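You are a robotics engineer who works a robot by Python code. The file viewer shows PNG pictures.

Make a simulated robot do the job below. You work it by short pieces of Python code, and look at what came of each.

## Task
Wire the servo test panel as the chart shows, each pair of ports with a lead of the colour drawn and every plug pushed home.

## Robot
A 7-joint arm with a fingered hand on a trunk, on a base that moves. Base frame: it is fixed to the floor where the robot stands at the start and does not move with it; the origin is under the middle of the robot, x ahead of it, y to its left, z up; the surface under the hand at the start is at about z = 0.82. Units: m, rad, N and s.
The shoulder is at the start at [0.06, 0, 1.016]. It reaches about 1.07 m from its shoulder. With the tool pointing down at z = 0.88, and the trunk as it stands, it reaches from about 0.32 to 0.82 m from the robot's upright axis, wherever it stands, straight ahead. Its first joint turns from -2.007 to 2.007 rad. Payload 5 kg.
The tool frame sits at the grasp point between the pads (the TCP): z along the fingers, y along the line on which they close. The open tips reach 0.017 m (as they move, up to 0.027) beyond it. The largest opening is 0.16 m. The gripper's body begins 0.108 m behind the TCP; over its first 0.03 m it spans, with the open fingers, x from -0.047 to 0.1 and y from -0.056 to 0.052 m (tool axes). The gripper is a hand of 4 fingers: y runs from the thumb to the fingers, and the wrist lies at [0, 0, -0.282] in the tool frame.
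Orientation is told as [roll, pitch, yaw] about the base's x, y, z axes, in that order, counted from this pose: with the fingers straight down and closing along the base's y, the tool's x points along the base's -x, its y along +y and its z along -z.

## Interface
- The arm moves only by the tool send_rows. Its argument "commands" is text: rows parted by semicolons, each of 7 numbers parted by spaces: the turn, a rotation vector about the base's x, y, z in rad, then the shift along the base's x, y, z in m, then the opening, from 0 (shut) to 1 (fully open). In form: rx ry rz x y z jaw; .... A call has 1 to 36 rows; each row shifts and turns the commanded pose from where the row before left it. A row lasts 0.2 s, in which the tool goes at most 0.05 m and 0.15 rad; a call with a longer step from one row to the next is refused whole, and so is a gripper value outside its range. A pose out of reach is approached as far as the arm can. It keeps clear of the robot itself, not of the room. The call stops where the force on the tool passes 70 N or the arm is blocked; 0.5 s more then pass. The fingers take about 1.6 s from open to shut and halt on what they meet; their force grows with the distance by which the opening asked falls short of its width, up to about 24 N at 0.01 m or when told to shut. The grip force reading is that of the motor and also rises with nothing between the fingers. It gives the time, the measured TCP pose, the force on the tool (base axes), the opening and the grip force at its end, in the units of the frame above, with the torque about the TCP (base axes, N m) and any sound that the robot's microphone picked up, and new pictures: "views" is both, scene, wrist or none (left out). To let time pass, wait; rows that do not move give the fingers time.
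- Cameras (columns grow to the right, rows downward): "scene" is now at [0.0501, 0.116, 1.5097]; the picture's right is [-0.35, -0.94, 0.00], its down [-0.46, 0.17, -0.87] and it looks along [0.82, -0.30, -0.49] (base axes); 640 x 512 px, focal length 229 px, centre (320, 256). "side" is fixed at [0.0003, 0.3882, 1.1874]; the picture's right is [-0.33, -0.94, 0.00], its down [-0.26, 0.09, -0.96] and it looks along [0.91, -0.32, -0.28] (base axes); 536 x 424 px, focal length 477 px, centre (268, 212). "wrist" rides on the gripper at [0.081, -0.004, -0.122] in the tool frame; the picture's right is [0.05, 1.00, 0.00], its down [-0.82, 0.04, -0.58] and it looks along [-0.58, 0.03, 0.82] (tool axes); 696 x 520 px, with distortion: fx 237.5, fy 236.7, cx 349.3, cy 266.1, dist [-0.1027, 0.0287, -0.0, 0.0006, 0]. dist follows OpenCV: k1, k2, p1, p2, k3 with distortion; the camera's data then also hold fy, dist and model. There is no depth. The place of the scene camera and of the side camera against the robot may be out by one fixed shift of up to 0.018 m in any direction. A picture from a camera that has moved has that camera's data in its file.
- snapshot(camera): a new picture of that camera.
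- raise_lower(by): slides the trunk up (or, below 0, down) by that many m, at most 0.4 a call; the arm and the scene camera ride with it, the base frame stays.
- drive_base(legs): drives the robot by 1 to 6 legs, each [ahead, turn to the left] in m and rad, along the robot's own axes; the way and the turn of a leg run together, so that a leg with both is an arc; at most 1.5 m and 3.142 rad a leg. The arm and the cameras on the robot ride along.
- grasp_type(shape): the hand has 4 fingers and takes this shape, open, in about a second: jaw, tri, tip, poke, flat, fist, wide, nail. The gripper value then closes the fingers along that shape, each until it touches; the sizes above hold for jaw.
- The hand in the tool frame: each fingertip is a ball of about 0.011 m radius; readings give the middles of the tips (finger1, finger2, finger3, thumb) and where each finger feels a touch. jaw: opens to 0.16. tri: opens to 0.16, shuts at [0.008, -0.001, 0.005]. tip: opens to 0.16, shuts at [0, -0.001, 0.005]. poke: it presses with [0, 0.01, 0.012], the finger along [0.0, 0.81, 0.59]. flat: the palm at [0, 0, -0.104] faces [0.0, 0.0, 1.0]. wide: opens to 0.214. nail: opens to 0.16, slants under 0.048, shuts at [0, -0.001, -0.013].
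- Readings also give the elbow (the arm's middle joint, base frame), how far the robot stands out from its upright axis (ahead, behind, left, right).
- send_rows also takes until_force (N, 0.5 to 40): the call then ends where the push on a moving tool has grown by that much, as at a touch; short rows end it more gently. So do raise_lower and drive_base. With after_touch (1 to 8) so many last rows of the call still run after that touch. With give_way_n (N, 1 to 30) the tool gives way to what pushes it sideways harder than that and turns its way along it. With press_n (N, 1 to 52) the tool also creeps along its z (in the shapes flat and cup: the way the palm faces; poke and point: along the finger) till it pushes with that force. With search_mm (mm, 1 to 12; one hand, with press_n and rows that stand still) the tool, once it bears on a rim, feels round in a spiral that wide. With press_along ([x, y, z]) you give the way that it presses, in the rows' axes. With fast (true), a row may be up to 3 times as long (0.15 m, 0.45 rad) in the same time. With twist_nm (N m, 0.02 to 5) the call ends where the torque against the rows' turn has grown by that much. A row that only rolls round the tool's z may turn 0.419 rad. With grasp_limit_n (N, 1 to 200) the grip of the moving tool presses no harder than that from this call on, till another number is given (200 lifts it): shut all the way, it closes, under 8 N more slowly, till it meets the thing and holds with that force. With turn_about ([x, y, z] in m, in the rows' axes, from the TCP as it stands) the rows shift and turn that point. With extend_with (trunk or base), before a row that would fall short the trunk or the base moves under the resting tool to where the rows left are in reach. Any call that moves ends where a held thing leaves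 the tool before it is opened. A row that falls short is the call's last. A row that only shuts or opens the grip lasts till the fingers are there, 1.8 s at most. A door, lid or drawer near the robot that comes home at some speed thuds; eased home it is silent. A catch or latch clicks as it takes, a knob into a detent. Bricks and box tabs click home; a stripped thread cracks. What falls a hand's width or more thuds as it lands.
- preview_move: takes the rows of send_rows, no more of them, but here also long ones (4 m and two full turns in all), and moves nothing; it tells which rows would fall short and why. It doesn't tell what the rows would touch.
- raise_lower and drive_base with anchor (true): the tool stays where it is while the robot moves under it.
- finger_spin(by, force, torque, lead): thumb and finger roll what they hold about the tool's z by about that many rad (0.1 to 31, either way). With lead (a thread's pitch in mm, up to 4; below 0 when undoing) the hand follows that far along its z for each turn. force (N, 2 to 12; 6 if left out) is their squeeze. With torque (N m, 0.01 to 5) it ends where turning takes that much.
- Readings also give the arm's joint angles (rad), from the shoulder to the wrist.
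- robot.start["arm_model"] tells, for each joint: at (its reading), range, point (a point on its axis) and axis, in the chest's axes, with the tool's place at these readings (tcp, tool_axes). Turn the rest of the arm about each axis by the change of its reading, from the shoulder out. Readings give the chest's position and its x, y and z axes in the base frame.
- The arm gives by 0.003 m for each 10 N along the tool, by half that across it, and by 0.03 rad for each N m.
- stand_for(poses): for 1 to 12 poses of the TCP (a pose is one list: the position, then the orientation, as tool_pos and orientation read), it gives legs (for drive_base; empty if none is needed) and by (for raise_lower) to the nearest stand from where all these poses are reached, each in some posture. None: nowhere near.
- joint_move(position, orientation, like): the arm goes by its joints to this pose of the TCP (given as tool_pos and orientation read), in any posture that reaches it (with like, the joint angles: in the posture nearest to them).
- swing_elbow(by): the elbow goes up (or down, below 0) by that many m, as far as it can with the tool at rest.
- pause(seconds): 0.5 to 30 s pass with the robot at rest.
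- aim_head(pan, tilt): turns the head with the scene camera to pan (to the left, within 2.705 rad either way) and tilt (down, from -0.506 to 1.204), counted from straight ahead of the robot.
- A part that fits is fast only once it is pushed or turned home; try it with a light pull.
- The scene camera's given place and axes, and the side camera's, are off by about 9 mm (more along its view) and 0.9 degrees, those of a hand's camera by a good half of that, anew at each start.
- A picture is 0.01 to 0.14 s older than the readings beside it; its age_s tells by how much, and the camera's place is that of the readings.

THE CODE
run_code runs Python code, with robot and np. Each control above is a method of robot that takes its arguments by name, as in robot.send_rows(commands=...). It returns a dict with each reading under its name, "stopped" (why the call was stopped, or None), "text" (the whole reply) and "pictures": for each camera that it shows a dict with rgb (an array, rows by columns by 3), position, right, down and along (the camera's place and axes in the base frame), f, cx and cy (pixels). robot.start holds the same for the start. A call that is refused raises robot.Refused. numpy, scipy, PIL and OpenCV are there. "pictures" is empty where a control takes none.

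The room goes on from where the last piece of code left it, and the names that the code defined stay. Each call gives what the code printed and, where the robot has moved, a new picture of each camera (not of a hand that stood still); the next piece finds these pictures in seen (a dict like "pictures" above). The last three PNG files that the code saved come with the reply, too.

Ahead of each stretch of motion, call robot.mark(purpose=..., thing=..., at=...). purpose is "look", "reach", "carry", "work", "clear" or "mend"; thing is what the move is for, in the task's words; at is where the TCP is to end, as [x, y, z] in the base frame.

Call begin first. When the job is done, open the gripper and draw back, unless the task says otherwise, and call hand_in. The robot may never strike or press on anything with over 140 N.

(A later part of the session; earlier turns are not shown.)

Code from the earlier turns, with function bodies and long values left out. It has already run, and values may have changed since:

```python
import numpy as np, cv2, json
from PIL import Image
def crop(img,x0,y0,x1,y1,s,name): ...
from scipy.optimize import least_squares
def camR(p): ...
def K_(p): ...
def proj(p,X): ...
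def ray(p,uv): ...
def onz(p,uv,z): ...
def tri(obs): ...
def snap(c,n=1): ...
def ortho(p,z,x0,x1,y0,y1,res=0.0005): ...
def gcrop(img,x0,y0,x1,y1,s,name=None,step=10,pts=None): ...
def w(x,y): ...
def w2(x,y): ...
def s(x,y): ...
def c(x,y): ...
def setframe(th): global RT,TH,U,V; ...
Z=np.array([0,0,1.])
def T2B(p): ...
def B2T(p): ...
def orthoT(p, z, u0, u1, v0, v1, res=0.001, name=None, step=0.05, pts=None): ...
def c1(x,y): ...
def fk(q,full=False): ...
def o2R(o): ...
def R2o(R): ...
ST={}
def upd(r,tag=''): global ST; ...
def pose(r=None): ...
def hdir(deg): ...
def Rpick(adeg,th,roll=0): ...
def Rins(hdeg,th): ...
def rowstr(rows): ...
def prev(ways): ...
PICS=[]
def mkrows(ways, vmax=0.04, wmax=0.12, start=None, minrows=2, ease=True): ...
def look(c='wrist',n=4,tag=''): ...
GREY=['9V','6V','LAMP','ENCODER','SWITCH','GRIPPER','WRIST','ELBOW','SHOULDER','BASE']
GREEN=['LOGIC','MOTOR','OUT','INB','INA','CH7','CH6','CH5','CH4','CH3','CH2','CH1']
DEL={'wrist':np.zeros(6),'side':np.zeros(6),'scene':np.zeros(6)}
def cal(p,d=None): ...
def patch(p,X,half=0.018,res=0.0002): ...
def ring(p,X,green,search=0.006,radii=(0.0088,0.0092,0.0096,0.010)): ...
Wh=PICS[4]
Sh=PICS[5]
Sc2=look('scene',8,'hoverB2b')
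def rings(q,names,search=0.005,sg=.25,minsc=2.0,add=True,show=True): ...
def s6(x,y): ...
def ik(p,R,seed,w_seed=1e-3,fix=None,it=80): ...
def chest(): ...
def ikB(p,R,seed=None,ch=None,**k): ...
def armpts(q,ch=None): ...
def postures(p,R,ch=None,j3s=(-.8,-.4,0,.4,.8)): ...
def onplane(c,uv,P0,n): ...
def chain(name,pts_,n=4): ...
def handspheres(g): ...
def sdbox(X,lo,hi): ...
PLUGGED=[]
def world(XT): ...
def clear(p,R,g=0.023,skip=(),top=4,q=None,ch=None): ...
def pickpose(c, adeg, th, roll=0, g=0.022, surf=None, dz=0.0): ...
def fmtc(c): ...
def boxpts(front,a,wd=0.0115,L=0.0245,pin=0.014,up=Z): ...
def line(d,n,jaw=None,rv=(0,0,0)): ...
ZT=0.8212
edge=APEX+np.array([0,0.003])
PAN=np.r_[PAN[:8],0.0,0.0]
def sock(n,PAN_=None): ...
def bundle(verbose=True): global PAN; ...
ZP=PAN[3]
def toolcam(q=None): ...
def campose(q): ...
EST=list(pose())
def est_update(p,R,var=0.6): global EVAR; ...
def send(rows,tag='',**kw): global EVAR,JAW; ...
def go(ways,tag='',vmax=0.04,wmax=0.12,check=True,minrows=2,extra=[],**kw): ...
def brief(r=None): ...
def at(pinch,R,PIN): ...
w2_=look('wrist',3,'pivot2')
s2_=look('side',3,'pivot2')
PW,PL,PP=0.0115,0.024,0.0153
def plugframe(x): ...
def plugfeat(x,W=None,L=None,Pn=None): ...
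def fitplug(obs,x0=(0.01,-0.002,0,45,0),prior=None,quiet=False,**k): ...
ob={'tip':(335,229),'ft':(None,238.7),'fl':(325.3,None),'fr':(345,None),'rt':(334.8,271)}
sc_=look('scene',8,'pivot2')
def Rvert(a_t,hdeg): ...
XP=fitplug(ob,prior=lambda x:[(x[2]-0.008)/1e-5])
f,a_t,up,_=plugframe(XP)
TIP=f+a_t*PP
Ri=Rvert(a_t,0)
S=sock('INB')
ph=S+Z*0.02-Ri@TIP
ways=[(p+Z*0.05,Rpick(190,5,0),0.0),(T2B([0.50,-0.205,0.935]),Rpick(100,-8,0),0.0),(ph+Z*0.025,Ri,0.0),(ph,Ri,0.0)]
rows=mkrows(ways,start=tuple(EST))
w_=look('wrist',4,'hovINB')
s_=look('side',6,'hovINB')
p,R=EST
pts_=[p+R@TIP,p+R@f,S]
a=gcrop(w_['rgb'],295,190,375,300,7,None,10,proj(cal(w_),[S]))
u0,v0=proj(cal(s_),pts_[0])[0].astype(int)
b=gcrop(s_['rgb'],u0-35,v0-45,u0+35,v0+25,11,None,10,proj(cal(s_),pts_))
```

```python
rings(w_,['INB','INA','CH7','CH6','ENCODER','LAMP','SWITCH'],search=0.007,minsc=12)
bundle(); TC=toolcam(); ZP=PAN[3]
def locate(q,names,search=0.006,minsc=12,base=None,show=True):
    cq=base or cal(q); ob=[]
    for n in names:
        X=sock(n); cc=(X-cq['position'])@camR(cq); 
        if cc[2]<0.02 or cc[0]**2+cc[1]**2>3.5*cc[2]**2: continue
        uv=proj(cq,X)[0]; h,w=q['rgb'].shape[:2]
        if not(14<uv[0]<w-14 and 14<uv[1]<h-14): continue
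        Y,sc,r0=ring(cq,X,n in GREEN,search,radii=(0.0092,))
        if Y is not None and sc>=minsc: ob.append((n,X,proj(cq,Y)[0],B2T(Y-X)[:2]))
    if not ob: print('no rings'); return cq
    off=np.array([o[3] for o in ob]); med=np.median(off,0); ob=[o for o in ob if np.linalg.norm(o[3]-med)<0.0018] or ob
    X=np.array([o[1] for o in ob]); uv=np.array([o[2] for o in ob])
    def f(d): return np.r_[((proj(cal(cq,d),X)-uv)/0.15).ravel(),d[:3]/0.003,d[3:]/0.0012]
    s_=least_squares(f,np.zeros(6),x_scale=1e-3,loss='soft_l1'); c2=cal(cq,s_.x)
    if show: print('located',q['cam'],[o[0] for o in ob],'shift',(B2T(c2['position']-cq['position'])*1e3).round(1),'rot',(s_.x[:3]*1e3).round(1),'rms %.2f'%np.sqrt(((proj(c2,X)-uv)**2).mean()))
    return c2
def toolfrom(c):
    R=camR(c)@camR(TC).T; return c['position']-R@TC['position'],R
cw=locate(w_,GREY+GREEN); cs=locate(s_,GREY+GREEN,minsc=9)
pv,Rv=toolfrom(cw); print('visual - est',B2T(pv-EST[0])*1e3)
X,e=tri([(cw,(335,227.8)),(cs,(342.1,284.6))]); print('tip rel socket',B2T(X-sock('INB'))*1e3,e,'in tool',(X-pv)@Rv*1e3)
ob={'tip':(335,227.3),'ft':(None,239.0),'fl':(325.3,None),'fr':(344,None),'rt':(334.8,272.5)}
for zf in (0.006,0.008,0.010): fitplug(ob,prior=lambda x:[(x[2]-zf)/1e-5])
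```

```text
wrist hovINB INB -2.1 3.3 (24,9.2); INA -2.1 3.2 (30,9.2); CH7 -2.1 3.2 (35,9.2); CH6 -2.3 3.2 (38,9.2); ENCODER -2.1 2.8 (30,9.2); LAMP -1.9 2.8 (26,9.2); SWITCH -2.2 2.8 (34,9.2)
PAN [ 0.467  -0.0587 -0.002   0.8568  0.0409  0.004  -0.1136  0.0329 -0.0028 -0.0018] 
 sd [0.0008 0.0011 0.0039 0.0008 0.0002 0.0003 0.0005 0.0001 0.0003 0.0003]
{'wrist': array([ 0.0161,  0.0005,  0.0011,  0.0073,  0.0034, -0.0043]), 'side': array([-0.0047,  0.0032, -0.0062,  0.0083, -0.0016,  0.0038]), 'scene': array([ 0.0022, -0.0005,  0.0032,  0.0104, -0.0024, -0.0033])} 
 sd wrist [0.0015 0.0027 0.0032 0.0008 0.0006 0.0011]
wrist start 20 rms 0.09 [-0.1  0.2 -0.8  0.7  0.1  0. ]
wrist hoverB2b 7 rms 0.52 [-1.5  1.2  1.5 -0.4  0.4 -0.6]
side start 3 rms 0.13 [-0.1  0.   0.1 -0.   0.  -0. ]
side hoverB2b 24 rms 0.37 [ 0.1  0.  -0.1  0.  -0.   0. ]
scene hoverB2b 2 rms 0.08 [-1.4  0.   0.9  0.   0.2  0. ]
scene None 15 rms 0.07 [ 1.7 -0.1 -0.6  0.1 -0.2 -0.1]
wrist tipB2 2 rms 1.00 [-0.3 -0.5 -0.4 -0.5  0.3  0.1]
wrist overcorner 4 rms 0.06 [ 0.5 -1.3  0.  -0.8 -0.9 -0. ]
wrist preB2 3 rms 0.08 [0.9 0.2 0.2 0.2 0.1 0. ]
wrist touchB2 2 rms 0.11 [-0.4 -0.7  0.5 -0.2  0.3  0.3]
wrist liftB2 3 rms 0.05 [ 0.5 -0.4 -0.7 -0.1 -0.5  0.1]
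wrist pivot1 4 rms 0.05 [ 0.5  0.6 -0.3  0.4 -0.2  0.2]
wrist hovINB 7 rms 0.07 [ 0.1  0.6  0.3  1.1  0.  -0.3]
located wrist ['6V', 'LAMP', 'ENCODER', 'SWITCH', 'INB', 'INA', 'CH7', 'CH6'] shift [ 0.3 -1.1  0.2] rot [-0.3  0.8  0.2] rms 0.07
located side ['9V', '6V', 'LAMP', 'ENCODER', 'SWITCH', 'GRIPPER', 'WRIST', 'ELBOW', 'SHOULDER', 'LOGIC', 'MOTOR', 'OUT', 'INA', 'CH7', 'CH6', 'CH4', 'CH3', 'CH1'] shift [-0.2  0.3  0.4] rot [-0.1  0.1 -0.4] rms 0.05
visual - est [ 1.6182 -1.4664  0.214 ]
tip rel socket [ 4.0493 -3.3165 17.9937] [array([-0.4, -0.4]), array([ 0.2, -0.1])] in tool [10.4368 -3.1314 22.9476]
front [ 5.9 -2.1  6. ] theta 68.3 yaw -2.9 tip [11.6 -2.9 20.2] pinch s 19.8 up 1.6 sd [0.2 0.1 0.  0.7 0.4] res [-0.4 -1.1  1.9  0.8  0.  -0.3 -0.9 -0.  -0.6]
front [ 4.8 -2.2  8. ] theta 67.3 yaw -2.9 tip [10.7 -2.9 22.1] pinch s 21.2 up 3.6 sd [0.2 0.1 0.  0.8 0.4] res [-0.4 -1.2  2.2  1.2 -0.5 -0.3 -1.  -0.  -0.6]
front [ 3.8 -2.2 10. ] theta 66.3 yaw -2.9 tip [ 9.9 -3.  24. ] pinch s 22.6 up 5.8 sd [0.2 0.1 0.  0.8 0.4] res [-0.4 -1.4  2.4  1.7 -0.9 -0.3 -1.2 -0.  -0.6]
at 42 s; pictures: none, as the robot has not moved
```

```python
XP=fitplug(ob,prior=lambda x:[(x[2]-0.0087)/1e-5]); XP[4]=-2
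f,a_t,up,_=plugframe(XP); TIP=(X-pv)@Rv
def vmove(pv,Rv,p1,R1):
    # target for go(): the visually measured step, applied to the tracked pose
    dR=R1@Rv.T; return EST[0]+(p1-pv),dR@EST[1]
S=sock('INB'); Ri=Rvert(a_t,0)
p1,R1=vmove(pv,Rv,S+Z*0.003-Ri@TIP,Ri)
robot.mark(purpose='carry',thing='blue plug to IN B',at=list(p1))
go([(p1,R1,0.0)],vmax=0.006,wmax=0.03,minrows=3)
w_=look('wrist',4,'nearINB'); s_=look('side',6,'nearINB')
cw=locate(w_,GREY+GREEN); cs=locate(s_,GREY+GREEN,minsc=9); pv,Rv=toolfrom(cw); print('tip rel socket',B2T(pv+Rv@TIP-S)*1e3,'tilt',np.degrees(B2T(Rv@a_t)[:2]))
a=gcrop(np.clip(w_['rgb']*1.8,0,255).astype(np.uint8),305,205,365,265,11,None,10,proj(cw,[S])); u0,v0=proj(cs,S)[0].astype(int)
b=gcrop(np.clip(s_['rgb']*1.5,0,255).astype(np.uint8),u0-22,v0-32,u0+22,v0+12,15,None,10,proj(cs,[S]))
Image.fromarray(np.hstack([a,b])).save('a.png')
```

```text
front [ 4.5 -2.2  8.7] theta 67.0 yaw -2.9 tip [10.4 -3.  22.8] pinch s 21.7 up 4.4 sd [0.2 0.1 0.  0.8 0.4] res [-0.4 -1.3  2.2  1.4 -0.6 -0.3 -1.1 -0.  -0.6]
t 43.5 T [ 0.5661 -0.1727  0.8832] F [ 0.3 -0.9 -0.7] M [0.0, 0.02, 0.01] gap 0.0055 grip 4.9 | stop: 
   touch [None, [0.0003, 0.0055, -0.008], None, [0.0017, -0.0069, -0.0095]]
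located wrist ['6V', 'LAMP', 'ENCODER', 'SWITCH', 'INB', 'INA', 'CH7', 'CH6'] shift [ 0.6 -0.4 -1. ] rot [ 2.5 -0.2  0.1] rms 0.07
located side ['9V', '6V', 'LAMP', 'ENCODER', 'SWITCH', 'GRIPPER', 'WRIST', 'ELBOW', 'SHOULDER', 'LOGIC', 'MOTOR', 'OUT', 'CH4', 'CH1'] shift [-0.2  0.2  0.3] rot [-0.1 -0.1 -0.3] rms 0.04
tip rel socket [-0.4596  0.9983  3.0099] tilt [-0.0674 -0.2893]
at 43 s; pictures: scene, wrist, side, a.png
```

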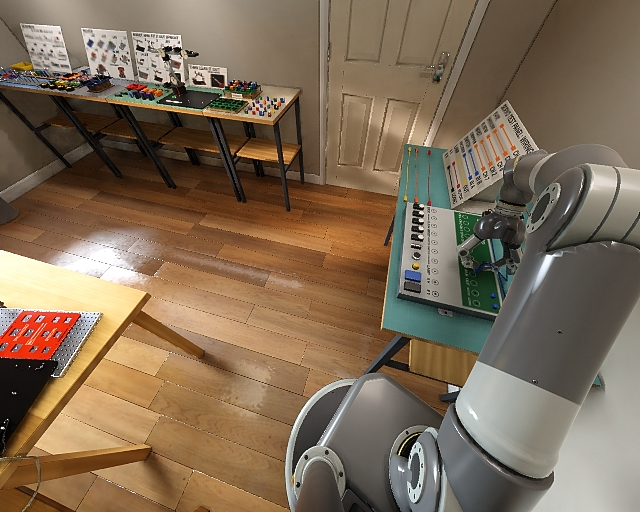

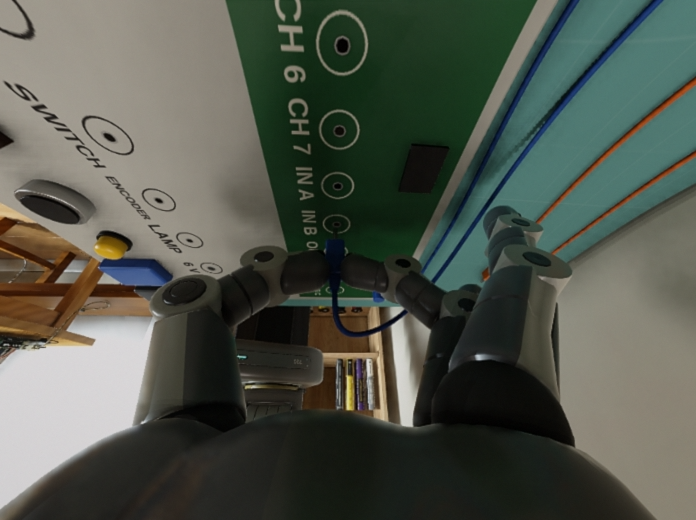

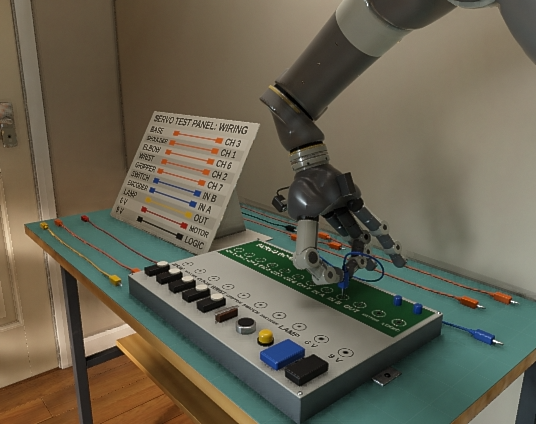

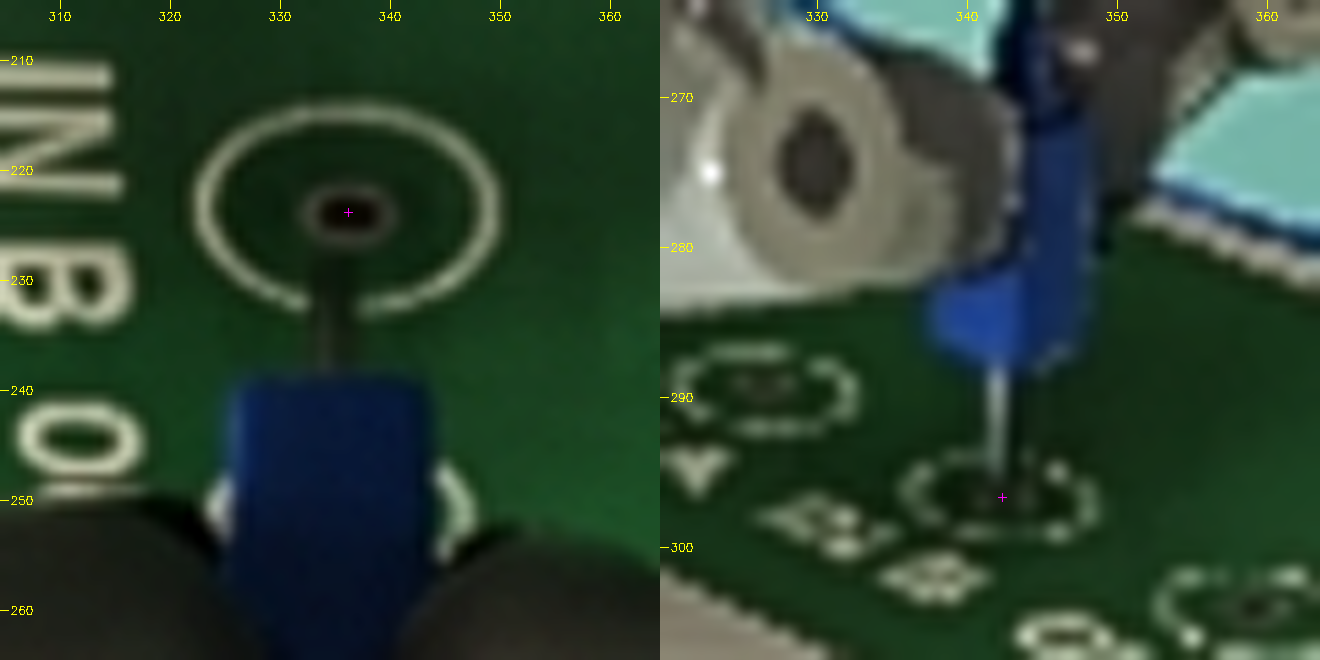

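```python
X,e=tri([(cw,(334.8,227.3)),(cs,(343.0,295.3))]); print('tip rel socket',B2T(X-S)*1e3,e)
d=S-X; d[2]=0
robot.mark(purpose='work',thing='blue plug into IN B',at=list(EST[0]+d-Z*0.018))
r=send(line(d-Z*0.0005,2,0.0)+line(-Z*0.008,6,0.0),until_force=4,grasp_limit_n=9); brief()
w_=look('wrist',3,'in1'); s_=look('side',4,'in1')
cw=locate(w_,GREY+GREEN); pv,Rv=toolfrom(cw); print('tip rel socket',B2T(pv+Rv@TIP-S)*1e3)
def view2(w_,s_,cw,S,gain=1.6):
    cs=cal(s_); u0,v0=proj(cs,S)[0].astype(int); u1,v1=proj(cw,S)[0].astype(int)
    a=gcrop(np.clip(w_['rgb']*gain,0,255).astype(np.uint8),u1-28,v1-20,u1+28,v1+46,8,None,10,proj(cw,[S]))
    b=gcrop(np.clip(s_['rgb']*1.4,0,255).astype(np.uint8),u0-20,v0-32,u0+20,v0+12,12,None,10,proj(cs,[S]))
    Image.fromarray(np.hstack([a,b])).save('a.png')
view2(w_,s_,cw,S)
```

```text
tip rel socket [-1.1843  0.5723  2.6629] [array([0.4, 0.5]), array([-0.2,  0.2])]
t 45.4 T [ 0.5679 -0.1737  0.8777] F [1.  0.5 1.5] M [0.02, -0.06, -0.03] gap 0.0048 grip 8.7 | stop: 
   touch [None, [0.0007, 0.0041, -0.008], None, [-0.0003, -0.0075, -0.0107]]
located wrist ['LAMP', 'ENCODER', 'SWITCH', 'LOGIC', 'INA', 'CH7', 'CH6'] shift [ 0.7 -1.1  1.3] rot [ 1.5  1.  -1.1] rms 0.07
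tip rel socket [ 0.5128  0.4445 -3.6549]
at 45 s; pictures: scene, wrist, side, a.png
```

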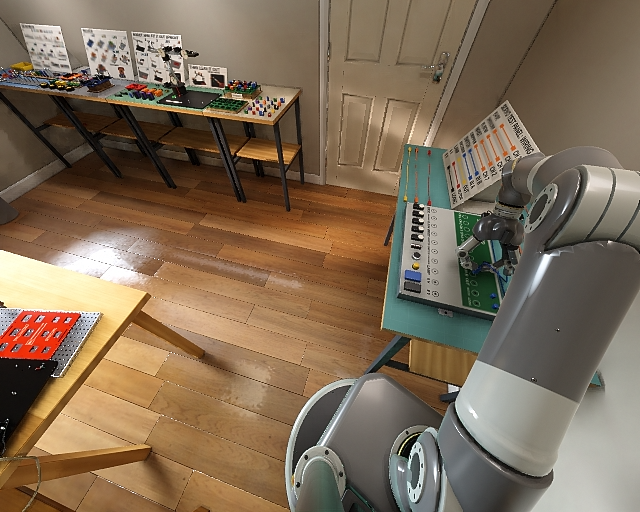

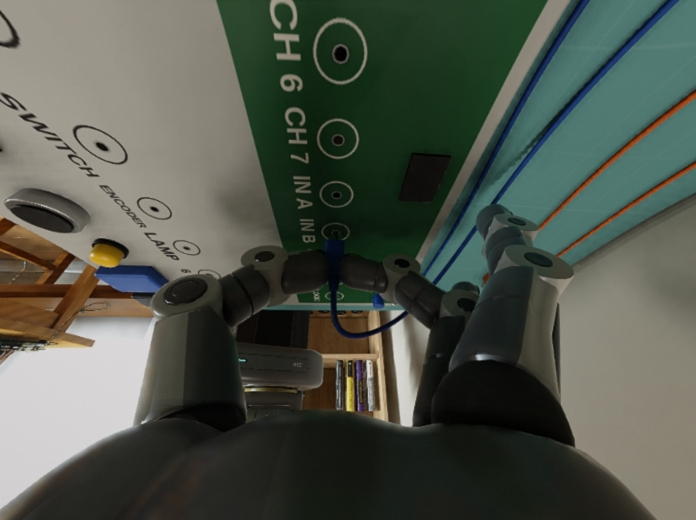

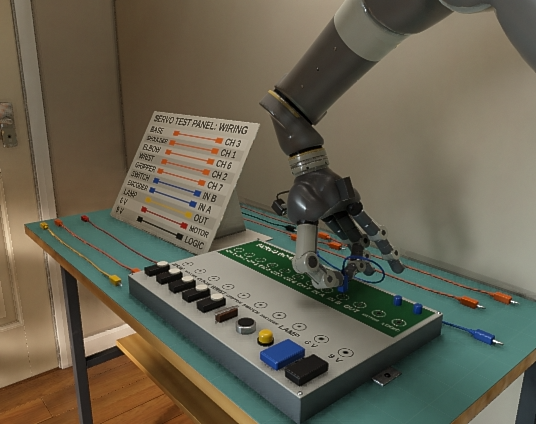

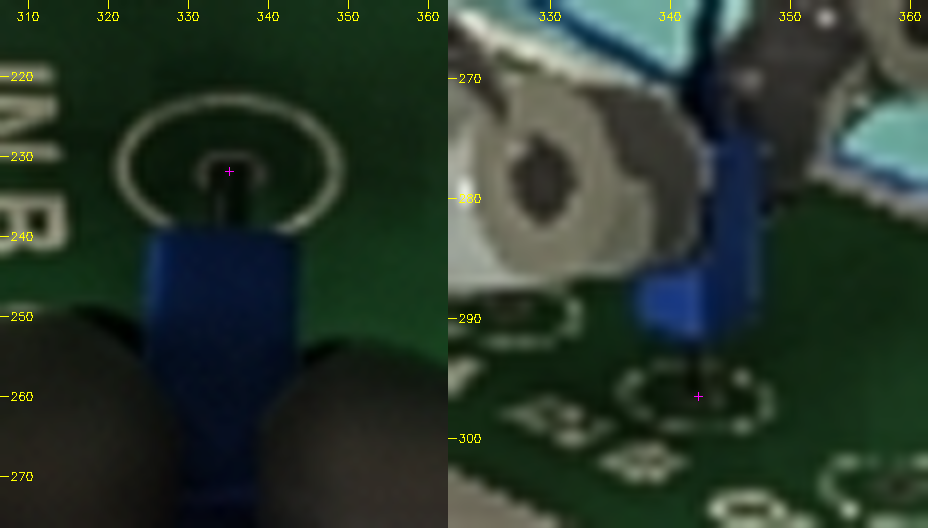

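```python
for i in range(3):
    r=send(line(-Z*0.0045,3,0.0),until_force=9,grasp_limit_n=14); brief()
    if r['stopped']: break
w_=look('wrist',3,'in2'); s_=look('side',4,'in2')
cw=locate(w_,GREY+GREEN); pv,Rv=toolfrom(cw); print('tip rel socket',B2T(pv+Rv@TIP-S)*1e3)
view2(w_,s_,cw,S)
```

```text
t 46.4 T [ 0.5679 -0.1734  0.8726] F [0.7 0.4 3.7] M [0.03, -0.04, -0.01] gap 0.0043 grip 14.3 | stop: 
   touch [None, [0.001, 0.0035, -0.0067], None, [0.0014, -0.0075, -0.0065]]
t 47.2 T [ 0.5683 -0.1737  0.8717] F [-1.6  0.9  9.1] M [0.04, -0.02, 0.04] gap 0.0044 grip 13.8 | stop: 
   touch [None, [0.0006, 0.0036, -0.0073], None, [0.001, -0.0075, -0.0075]]
t 48.2 T [ 0.5694 -0.1743  0.8682] F [-1.   0.9 11.8] M [0.05, -0.06, 0.02] gap 0.0045 grip 14.0 | stop: 
   touch [None, [0.0016, 0.0052, -0.0059], None, [0.0009, -0.0063, -0.0061]]
located wrist ['LAMP', 'ENCODER', 'SWITCH', 'LOGIC', 'MOTOR', 'INA', 'CH7', 'CH6'] shift [ 0.9 -0.7 -0.8] rot [1.6 1.1 0.4] rms 0.06
tip rel socket [  1.3632   0.4162 -12.5303]
at 48 s; pictures: scene, wrist, side, a.png
```

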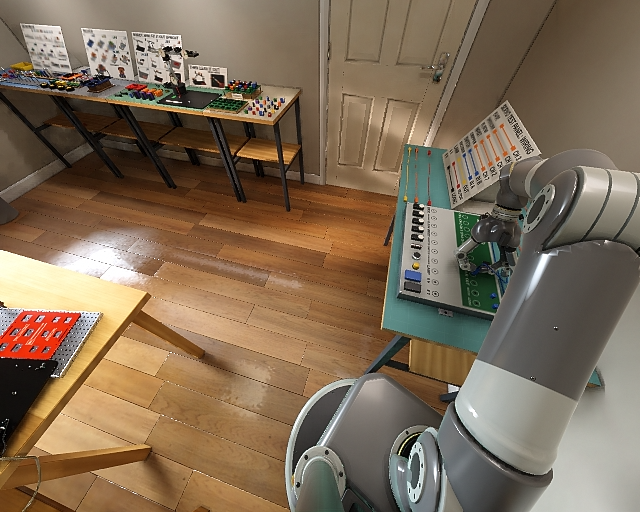

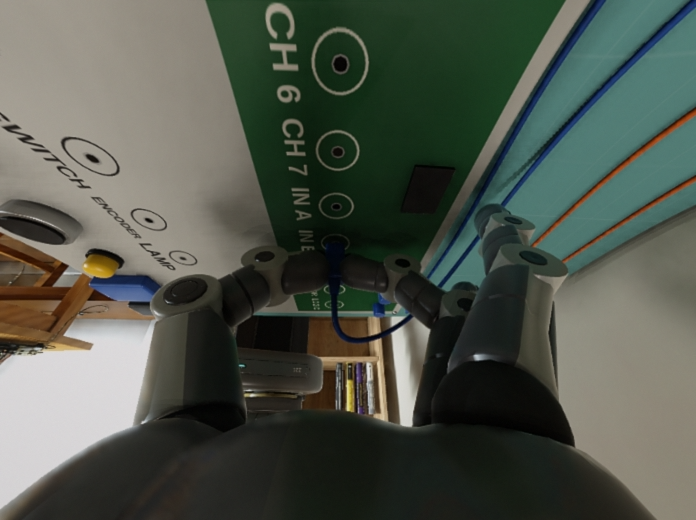

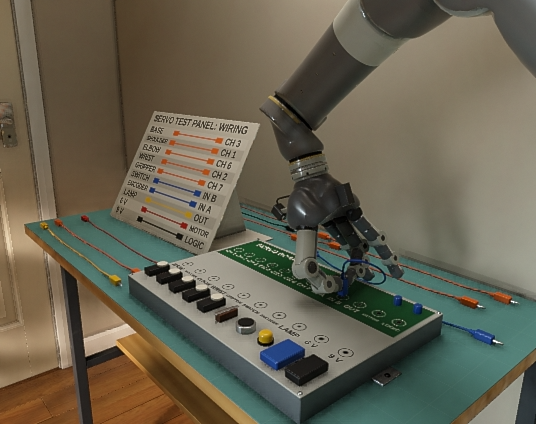

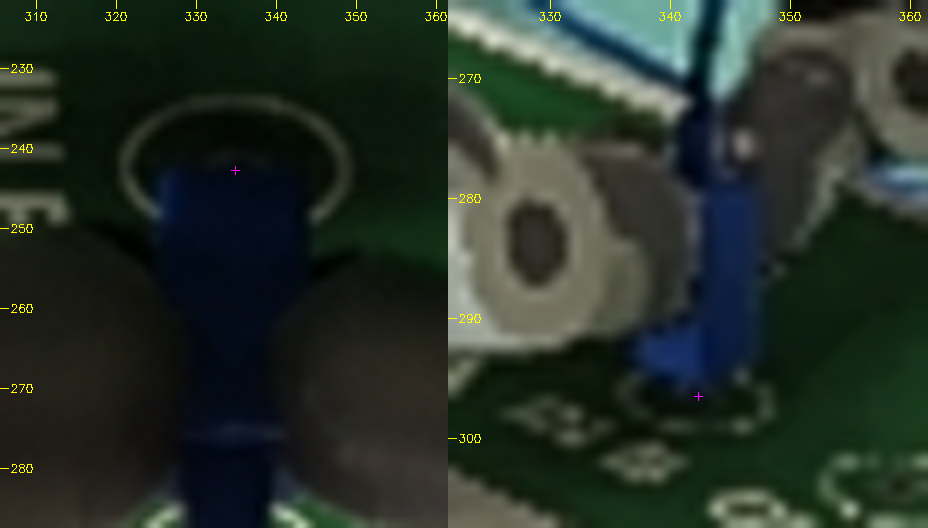

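```python
def gapunder(cw,S,vpix,hdeg,h=0.0055):
    hs=np.linspace(-0.004,0.018,221); q=proj(cw,S+hdir(hdeg)*h+hs[:,None]*Z)[:,1]; return np.interp(vpix,q,hs)*1e3
print('gap before',gapunder(cw,S,242.5,0))
for i in range(2):
    r=send([[0,0,0,0,0,0,0.]]*(2 if i==0 else 0)+line(-Z*0.005,3,0.0),until_force=10,grasp_limit_n=24); brief()
    if r['stopped']: break
w_=look('wrist',3,'in3'); s_=look('side',4,'in3')
cw=locate(w_,GREY+GREEN); pv,Rv=toolfrom(cw); print('tip rel socket',B2T(pv+Rv@TIP-S)*1e3)
view2(w_,s_,cw,S,2.6)
```

```text
gap before 4.062072142596762
t 49.5 T [ 0.5689 -0.1732  0.8648] F [-1.6  0.8 17.7] M [0.07, -0.1, 0.03] gap 0.0046 grip 24.1 | stop: 
   touch [None, [0.0006, 0.0048, -0.0048], None, [0.0006, -0.0072, -0.0058]]
   heard snap
t 50.5 T [ 0.5682 -0.1733  0.8606] F [-1.3  0.3 20.6] M [0.09, -0.05, 0.0] gap 0.0058 grip 24.2 | stop: 
   touch [None, [0.0022, 0.0041, -0.006], None, [0.0021, -0.0074, -0.0052]]
located wrist ['LAMP', 'ENCODER', 'SWITCH', 'LOGIC', 'MOTOR', 'INA', 'CH7', 'CH6'] shift [0.3 0.  0.5] rot [ 2.5  1.1 -1.5] rms 0.07
tip rel socket [  1.2823   0.3266 -19.7716]
at 50 s; pictures: scene, wrist, side, a.png
```

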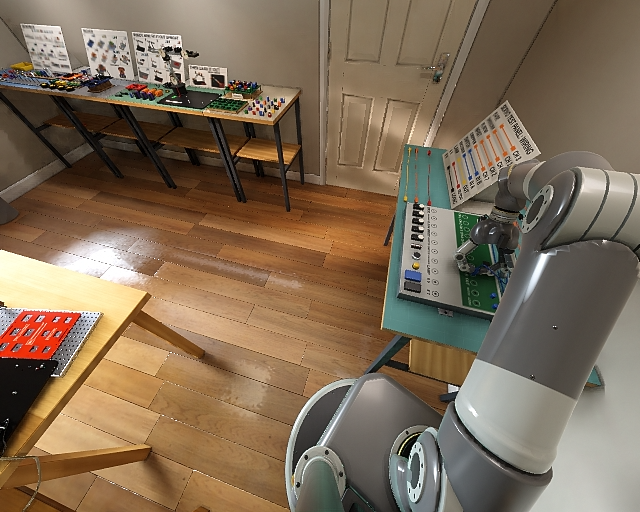

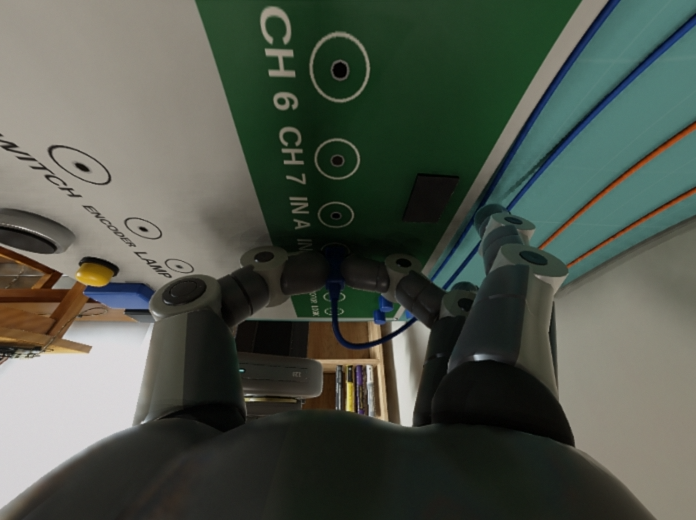

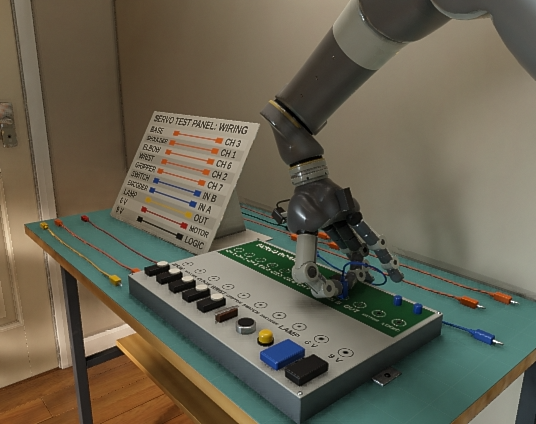

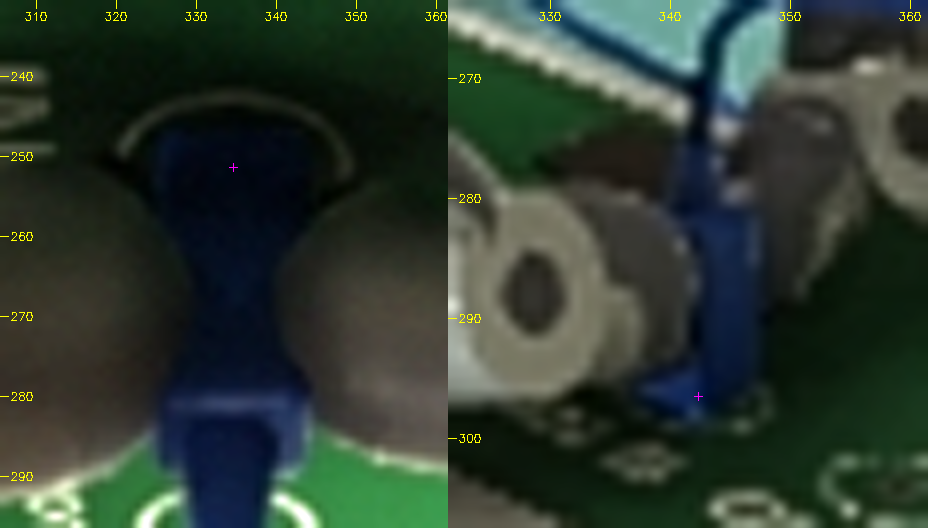

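```python
print('gap',gapunder(cw,S,246.5,0)); PLUGGED.append('INB')
r=send(line(Z*0.008,3,0.0)); brief()
robot.mark(purpose='clear',thing='blue plug in IN B',at=list(EST[0]+Z*0.07))
r=send([[0,0,0,0,0,0,0.15]]); brief(); print(ST['fingertips'])
p,R=EST
robot.mark(purpose='reach',thing='other plug of the blue lead',at=list(T2B([0.78,-0.33,0.93])))
go([(p+Z*0.06,None,0.15),(T2B([0.72,-0.30,0.945]),Rpick(0,0),0.15)])
w_=look('wrist',4,'toB2far'); est_update(*campose(w_))
orthoT(cal(w_),ZT+.006,0.62,1.05,-0.5,-0.15,0.0005,'a.png')
q=[x for x in PICS if x['tag']=='preB2'][0]; gcrop(q['rgb'],290,60,350,190,5,'b.png',10)
```

```text
gap 0.18117779636509454
t 51.2 T [ 0.5683 -0.1733  0.8611] F [ 1.3 -1.9  4.3] M [0.05, -0.04, -0.03] gap 0.0047 grip 23.9 | stop: 
   touch [None, [0.0019, 0.0047, -0.0053], None, [0.0013, -0.0073, -0.0061]]
t 53.1 T [ 0.5684 -0.1732  0.8611] F [ 0.  -0.2  0.1] M [0.01, 0.01, -0.04] gap 0.0242 grip 0.1 | stop: 
   mean force [0.12, -0.32, 0.53]
[[0.0302, 0.1232, -0.0147], [0.0003, 0.023, -0.0118], [-0.0292, 0.1244, -0.0147], [-0.0009, -0.0251, -0.0141]]
t 55.6 T [ 0.7185 -0.3007  0.9476] F [-0.2 -1.1 -0.1] M [0.03, -0.01, -0.01] gap 0.0247 grip 0.1 | stop:
at 56 s; pictures: scene, wrist, side, a.png, b.png
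```

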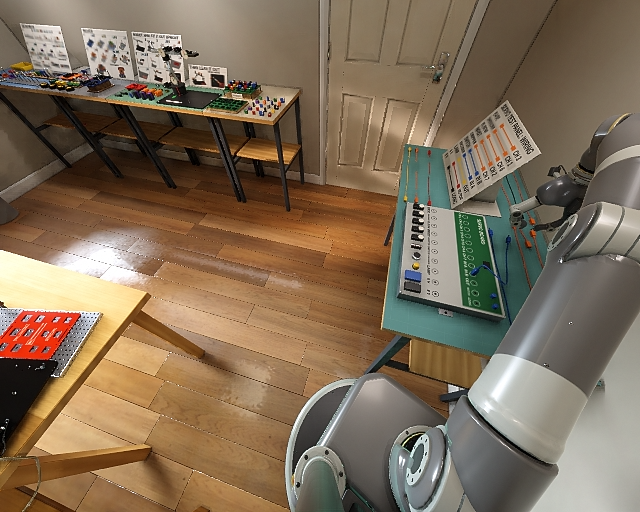

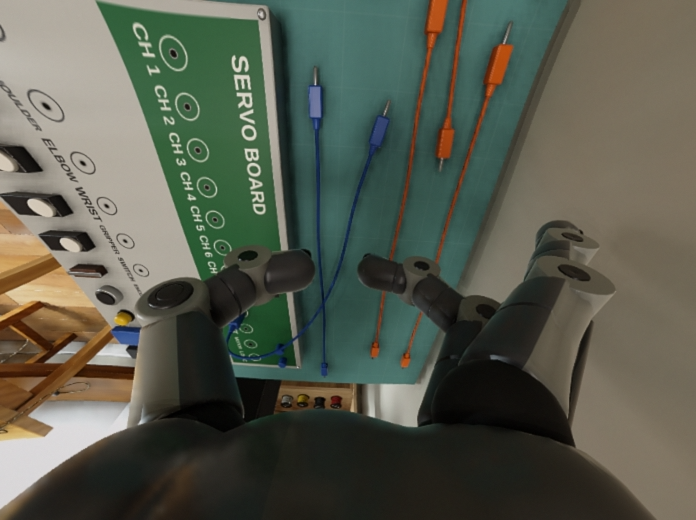

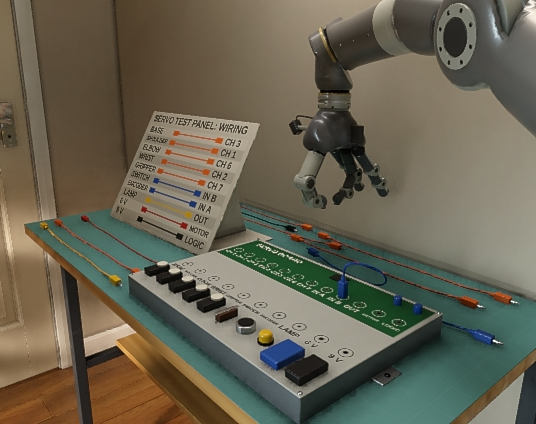

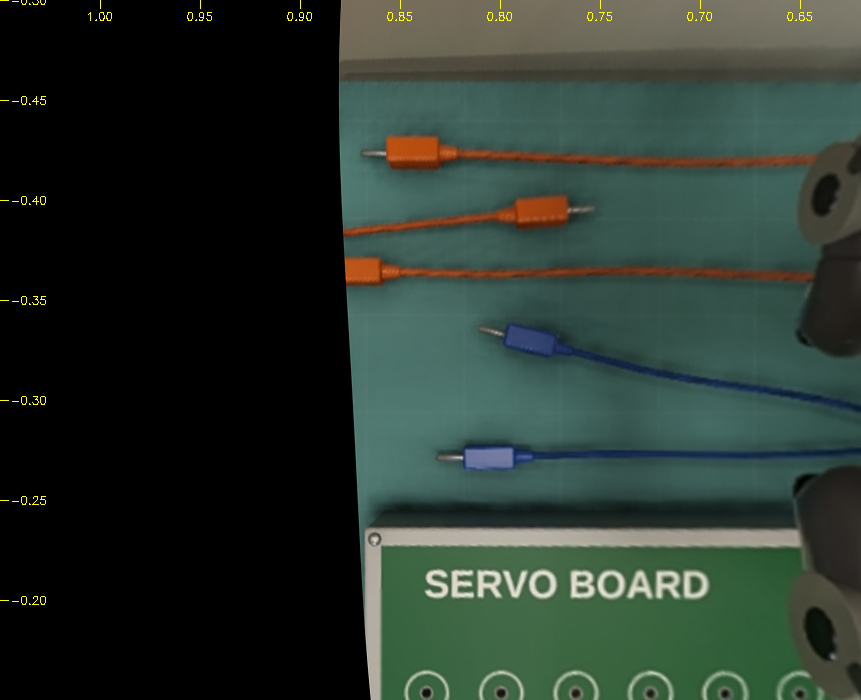

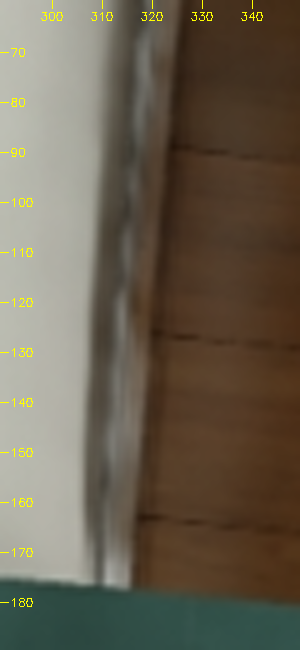

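```python
cq=cal(q); print('skirt foot',B2T(onz(cq,[(316.5,170),(322.5,95)],0)),'wall',[B2T(onz(cq,[(309.3,170),(315,95)],h))[:,1] for h in (.07,.1)])
rings(w_,['CH1','CH2','CH3','CH4','CH5','SHOULDER','ELBOW','WRIST','GRIPPER'],search=0.007,minsc=12)
bundle(False); TC=toolcam(); ZP=PAN[3]; print(PAN,DEL['wrist'])
cw=locate(w_,GREY+GREEN); pv,Rv=toolfrom(cw); print('visual-est',B2T(pv-EST[0])*1e3)
def colmask(im,col):
    im=im.astype(float)+1; r,g,b=im[...,0],im[...,1],im[...,2]
    if col=='blue': return b/g-1.35
    if col=='orange': return r/g-1.35
    if col=='red': return r/g-1.6
    if col=='yellow': return (r+g)/2/b-1.7
    if col=='black': return 1-g/np.median(g)*1.9
def findplug(c,guess,col,surf=None,name='a.png',half=0.04):
    # fit a box-shaped plug lying on a surface: returns body centre (u,v) and pin direction (deg)
    surf=ZT if surf is None else surf; res=0.00025
    g=np.arange(-half,half,res); A,B=np.meshgrid(g,g,indexing='ij')
    Wd=T2B(np.stack([guess[0]+A.ravel(),guess[1]+B.ravel(),np.full(A.size,surf+.006)],1)); uv=proj(c,Wd).astype(np.float32)
    im=cv2.remap(c['rgb'],uv[:,0].reshape(A.shape),uv[:,1].reshape(A.shape),cv2.INTER_CUBIC)
    m=np.clip(colmask(im,col)*4+.5,0,1).astype(np.float32); cp=B2T(c['position'])
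    def sil(x):
        a=np.array([np.cos(x[2]),np.sin(x[2])]); s_=np.array([-a[1],a[0]]); out=np.zeros((len(g)*2,)*2,np.uint8)
        for pts_ in ([(l,w,h) for l in(-PL/2,PL/2) for w,h in((-PW/2,.002),(PW/2,.002),(-PW/2,.0098),(PW/2,.0098),(-.004,.0115),(.004,.0115),(-.004,.0003),(.004,.0003))],
                     [(-PL/2,w*.0033,.006+h*.0033) for w,h in((1,0),(-1,0),(0,1),(0,-1))]+[(-PL/2-.0105,w*.002,.006+h*.002) for w,h in((1,0),(-1,0),(0,1),(0,-1))]):
            Q=np.array([np.r_[x[:2]+a*l+s_*w,surf+h] for l,w,h in pts_]); t=(surf+.006-cp[2])/(Q[:,2]-cp[2]); Q=cp[:2]+(Q[:,:2]-cp[:2])*t[:,None]
            ij=((Q-guess[:2]+half)/res*2+.5)[:,::-1]; cv2.fillConvexPoly(out,cv2.convexHull((ij*16).astype(np.int32)),255,cv2.LINE_AA,4)
        return cv2.resize(out,(len(g),)*2,interpolation=cv2.INTER_AREA).astype(np.float32)/255
    from scipy.optimize import minimize
    mo=cv2.morphologyEx((m>.5).astype(np.uint8),cv2.MORPH_OPEN,cv2.getStructuringElement(cv2.MORPH_ELLIPSE,(33,33))); n,lab,st,cen=cv2.connectedComponentsWithStats(mo)
    if n<2: print('no plug'); Image.fromarray(im).save(name); return None
    k=1+np.argmin(np.linalg.norm(cen[1:]-len(g)/2,axis=1)); c0=guess[:2]+g[0]+cen[k][::-1]*res
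    cost=lambda y:-(sil(np.r_[y[:2]*1e-3,y[2]/20])*(2*m-1)).sum()
    a0=min((np.radians(guess[2]+d) for d in range(-40,41,8)),key=lambda a:cost(np.r_[c0*1e3,a*20]))
    y0=np.r_[c0*1e3,a0*20]; y=minimize(cost,y0,method='Nelder-Mead',options={'initial_simplex':y0+np.vstack([np.zeros(3),np.eye(3)]),'xatol':.03,'fatol':1}).x; x=np.r_[y[:2]*1e-3,y[2]/20]
    S_=sil(x); cs_,_=cv2.findContours((S_>.5).astype(np.uint8),cv2.RETR_EXTERNAL,cv2.CHAIN_APPROX_NONE); im=np.clip(im*1.4,0,255).astype(np.uint8); cv2.drawContours(im,cs_,-1,(255,255,0),1)
    if name: Image.fromarray(np.ascontiguousarray(im.transpose(1,0,2)[:,::-1])).save(name)
    print(col,'plug at',x[:2],'dir %.1f'%np.degrees(x[2]),'fit %.2f'%(-cost(y)/S_.sum())); return np.array([x[0],x[1],np.degrees(x[2])])
PB=findplug(cw,np.array([0.785,-0.33,-10]),'blue')
print('far back corner',B2T(onz(cw,[(270,3)],ZP)),'table back edge',B2T(onz(cw,[(550,40),(500,180),(416,383)],ZT)))
```

```text
skirt foot [[ 0.1975 -0.4605 -0.    ]
 [-0.0895 -0.4611  0.    ]] wall [array([-0.4782, -0.479 ]), array([-0.4734, -0.4742])]
wrist toB2far CH1 -0.3 1.4 (41,9.2); CH2 -0.2 1.4 (38,9.2); CH3 -0.1 1.4 (36,9.2); CH4 -0.0 1.5 (35,9.2); CH5 0.0 1.5 (32,9.2); SHOULDER -0.4 0.9 (31,9.2); ELBOW -0.2 1.0 (29,9.2); WRIST -0.1 1.0 (27,9.2); GRIPPER 0.0 1.1 (23,9.2)
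[ 0.4665 -0.0585  0.0002  0.8567  0.0408  0.0041 -0.1134  0.0329 -0.0028 -0.0018] [ 0.0165  0.0013 -0.0012  0.0074  0.0036 -0.0041]
located wrist ['SWITCH', 'GRIPPER', 'WRIST', 'ELBOW', 'SHOULDER', 'CH6', 'CH5', 'CH4', 'CH3', 'CH2', 'CH1'] shift [-0.  -0.7  0.3] rot [ 0.8 -0.3 -0.4] rms 0.04
visual-est [ 0.054  -0.03    0.6003]
blue plug at [ 0.7854 -0.3307] dir -14.0 fit 0.97
far back corner [[ 0.8608 -0.2463  0.8567]] table back edge [[ 0.8632 -0.4642  0.8212]
 [ 0.7492 -0.4677  0.8212]
 [ 0.344  -0.466   0.8212]]
at 56 s; pictures: a.png
```

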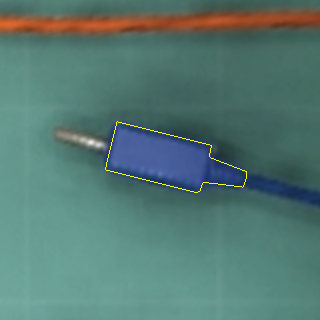

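```python
def pickdown(P,s=0.014,surf=None,roll=-1.5,jaw=0.13,shift=0.0,via=[],off=np.zeros(3),dyaw=0,thing='plug',hov=0.016):
    surf=ZT if surf is None else surf
    a=hdir(P[2]); R=Rpick(P[2]+dyaw,0,roll); pin=T2B([P[0],P[1],surf])+a*(PL/2-s); y=np.cross(a,Z)*-1; y=y*np.sign(y@R[:,1])
    pg=pin+y*(0.0025+shift)+off
    robot.mark(purpose='reach',thing=thing,at=list(pg))
    if go(via+[(pg+Z*(hov+0.02),R,jaw),(pg+Z*0.007,R,jaw)],vmax=0.035) is None: return None
    r=send(line(-Z*0.012,6),until_force=2.2); brief(); print('over surface %.1f'%((pose()[0][2]-surf)*1e3)); return r
def pinch(cmd=0.0,lim=5,lift=0.032,thing='plug'):
    r=send([[0,0,0,0,0,0,cmd]]*2,grasp_limit_n=lim,press_n=3); brief(); print(ST['fingertips'])
    robot.mark(purpose='carry',thing=thing,at=list(EST[0]+Z*lift))
    r=send(line(Z*lift,4)); brief(); print(ST['fingertips']); return r
r=pickdown(PB,shift=-0.002,thing='other plug of the blue lead')
w_=look('wrist',2,'down'); a=gcrop(w_['rgb'],290,190,390,300,5,'a.png',10)
```

```text
NOT SENT: would fall short: row 3, 4 (row 3: the arm is stretched; short by 0.009 m and 0.017 rad; no clear posture reaches the last pose from here; it does with the base 0.1 m ahead and 0.0 to the left; it does with the tool turned by [0.035, -0.262, 0.0] rad about the base axes; with extend_with the robot looks for a place from which the rows are in reach)
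fingertips at the last pose, as now bent (base frame): [[0.897, -0.138, 0.845], [0.853, -0.042, 0.839], [0.837, -0.147, 0.844], [0.847, 0.005, 0.84]]
at 56 s; pictures: scene, wrist, side, a.png
```

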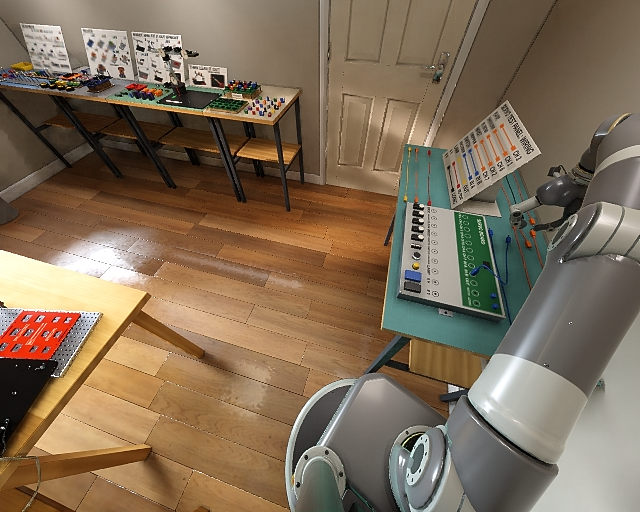

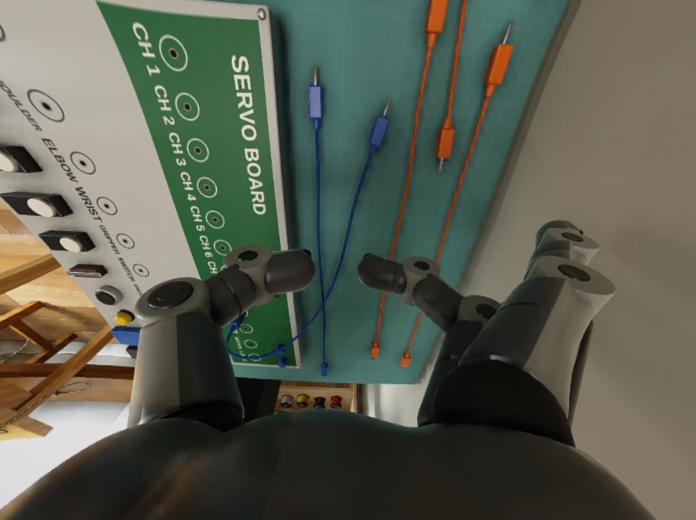

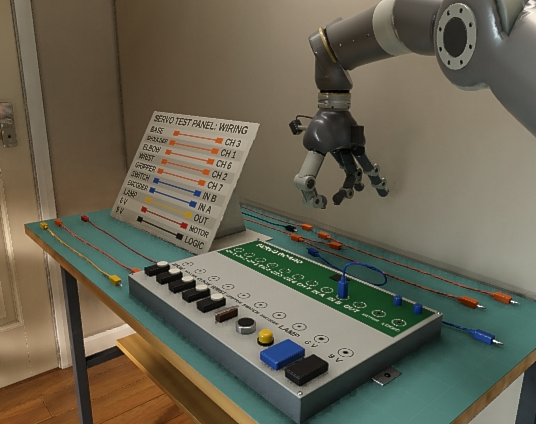

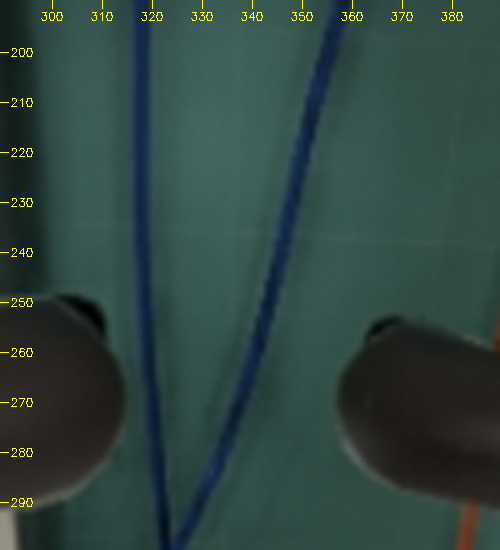

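```python
qh=[x for x in PICS if x['tag']=='hovINB' and x['cam']=='wrist'][0]; qp=[x for x in PICS if x['tag']=='pivot2' and x['cam']=='wrist'][0]; qq=[x for x in PICS if x['tag']=='preB2'][0]
gcrop(np.clip(qh['rgb']*1.5,0,255).astype(np.uint8),220,300,400,420,5,'a.png',10)
gcrop(np.clip(qq['rgb']*1.8,0,255).astype(np.uint8),340,0,600,210,3,'b.png',20)
cS1=cal(Sc2)
for z in (0.85,0.9,0.95): print(z,onz(cS1,[c1(750,746),c1(712,762),c1(640,890)],z))
print(tri([(cS1,c1(750,746)),(cal(qh),(321,362))]))
for z in (0.1,0.2,0.3): print('base rim',z,onz(cal(qq),[(364,120),(559,100),(500,197),(440,2)],z)[:,:2].round(3).tolist(),'column',onz(cal(qq),[(441,75),(506,113)],z)[:,:2].round(3).tolist())
cs=cal(Sh)
print('far front leg (side cam) at u=1.35',[B2T(onplane(cs,[uv],T2B([1.35,0,0]),U)[0]) for uv in ((68,268),(85,420),(117,341))])
print('shelf near edge',[B2T(onplane(cal(Wh),[uv],T2B([0.355,0,0]),U)[0]) for uv in ((316,132),(443,141))])
print(tri([(cal(Wh),(443,141)),(cS1,c1(818,740))])[0]@RT,tri([(cal(Wh),(316,132)),(cS1,c1(966,783))])[0]@RT)
print('near front leg',B2T(onplane(cS1,[c1(800,672),c1(735,745)],T2B([0.36,0,0]),U)))
print('other table corner',[B2T(onz(cS1,[c1(295,586)],z))[0] for z in (.7,.75,.8)])
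```

```text
0.85 [[ 0.1735  0.1554  0.85  ]
 [ 0.131   0.1831  0.85  ]
 [-0.0152  0.1802  0.85  ]]
0.9 [[ 0.161   0.1592  0.9   ]
 [ 0.1219  0.1847  0.9   ]
 [-0.0124  0.182   0.9   ]]
0.95 [[ 0.1485  0.163   0.95  ]
 [ 0.1128  0.1863  0.95  ]
 [-0.0097  0.1838  0.95  ]]
(array([0.2107, 0.0436, 0.8486]), [array([49.8, 18. ]), array([-57.9, -10.4])])
base rim 0.1 [[0.131, -0.266], [-0.286, 0.332], [0.119, 0.323], [-0.328, -0.216]] column [[-0.135, -0.098], [-0.148, 0.179]]
base rim 0.2 [[0.168, -0.256], [-0.204, 0.276], [0.157, 0.268], [-0.24, -0.212]] column [[-0.069, -0.107], [-0.08, 0.139]]
base rim 0.3 [[0.204, -0.246], [-0.121, 0.219], [0.195, 0.212], [-0.153, -0.207]] column [[-0.003, -0.115], [-0.013, 0.1]]
far front leg (side cam) at u=1.35 [array([ 1.35  , -0.0072,  0.6931]), array([ 1.35  , -0.0038,  0.2216]), array([ 1.35  , -0.1184,  0.434 ])]
shelf near edge [array([ 0.355 , -0.4195,  0.3436]), array([ 0.355 , -0.0987,  0.3418])]
[ 0.3528 -0.125   0.4175] [ 0.3518 -0.4084  0.4231]
near front leg [[0.36   0.006  0.7571]
 [0.36   0.0004 0.1183]]
other table corner [array([0.2901, 0.9062, 0.7   ]), array([0.2772, 0.859 , 0.75  ]), array([0.2643, 0.8118, 0.8   ])]
at 56 s; pictures: a.png, b.png
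```

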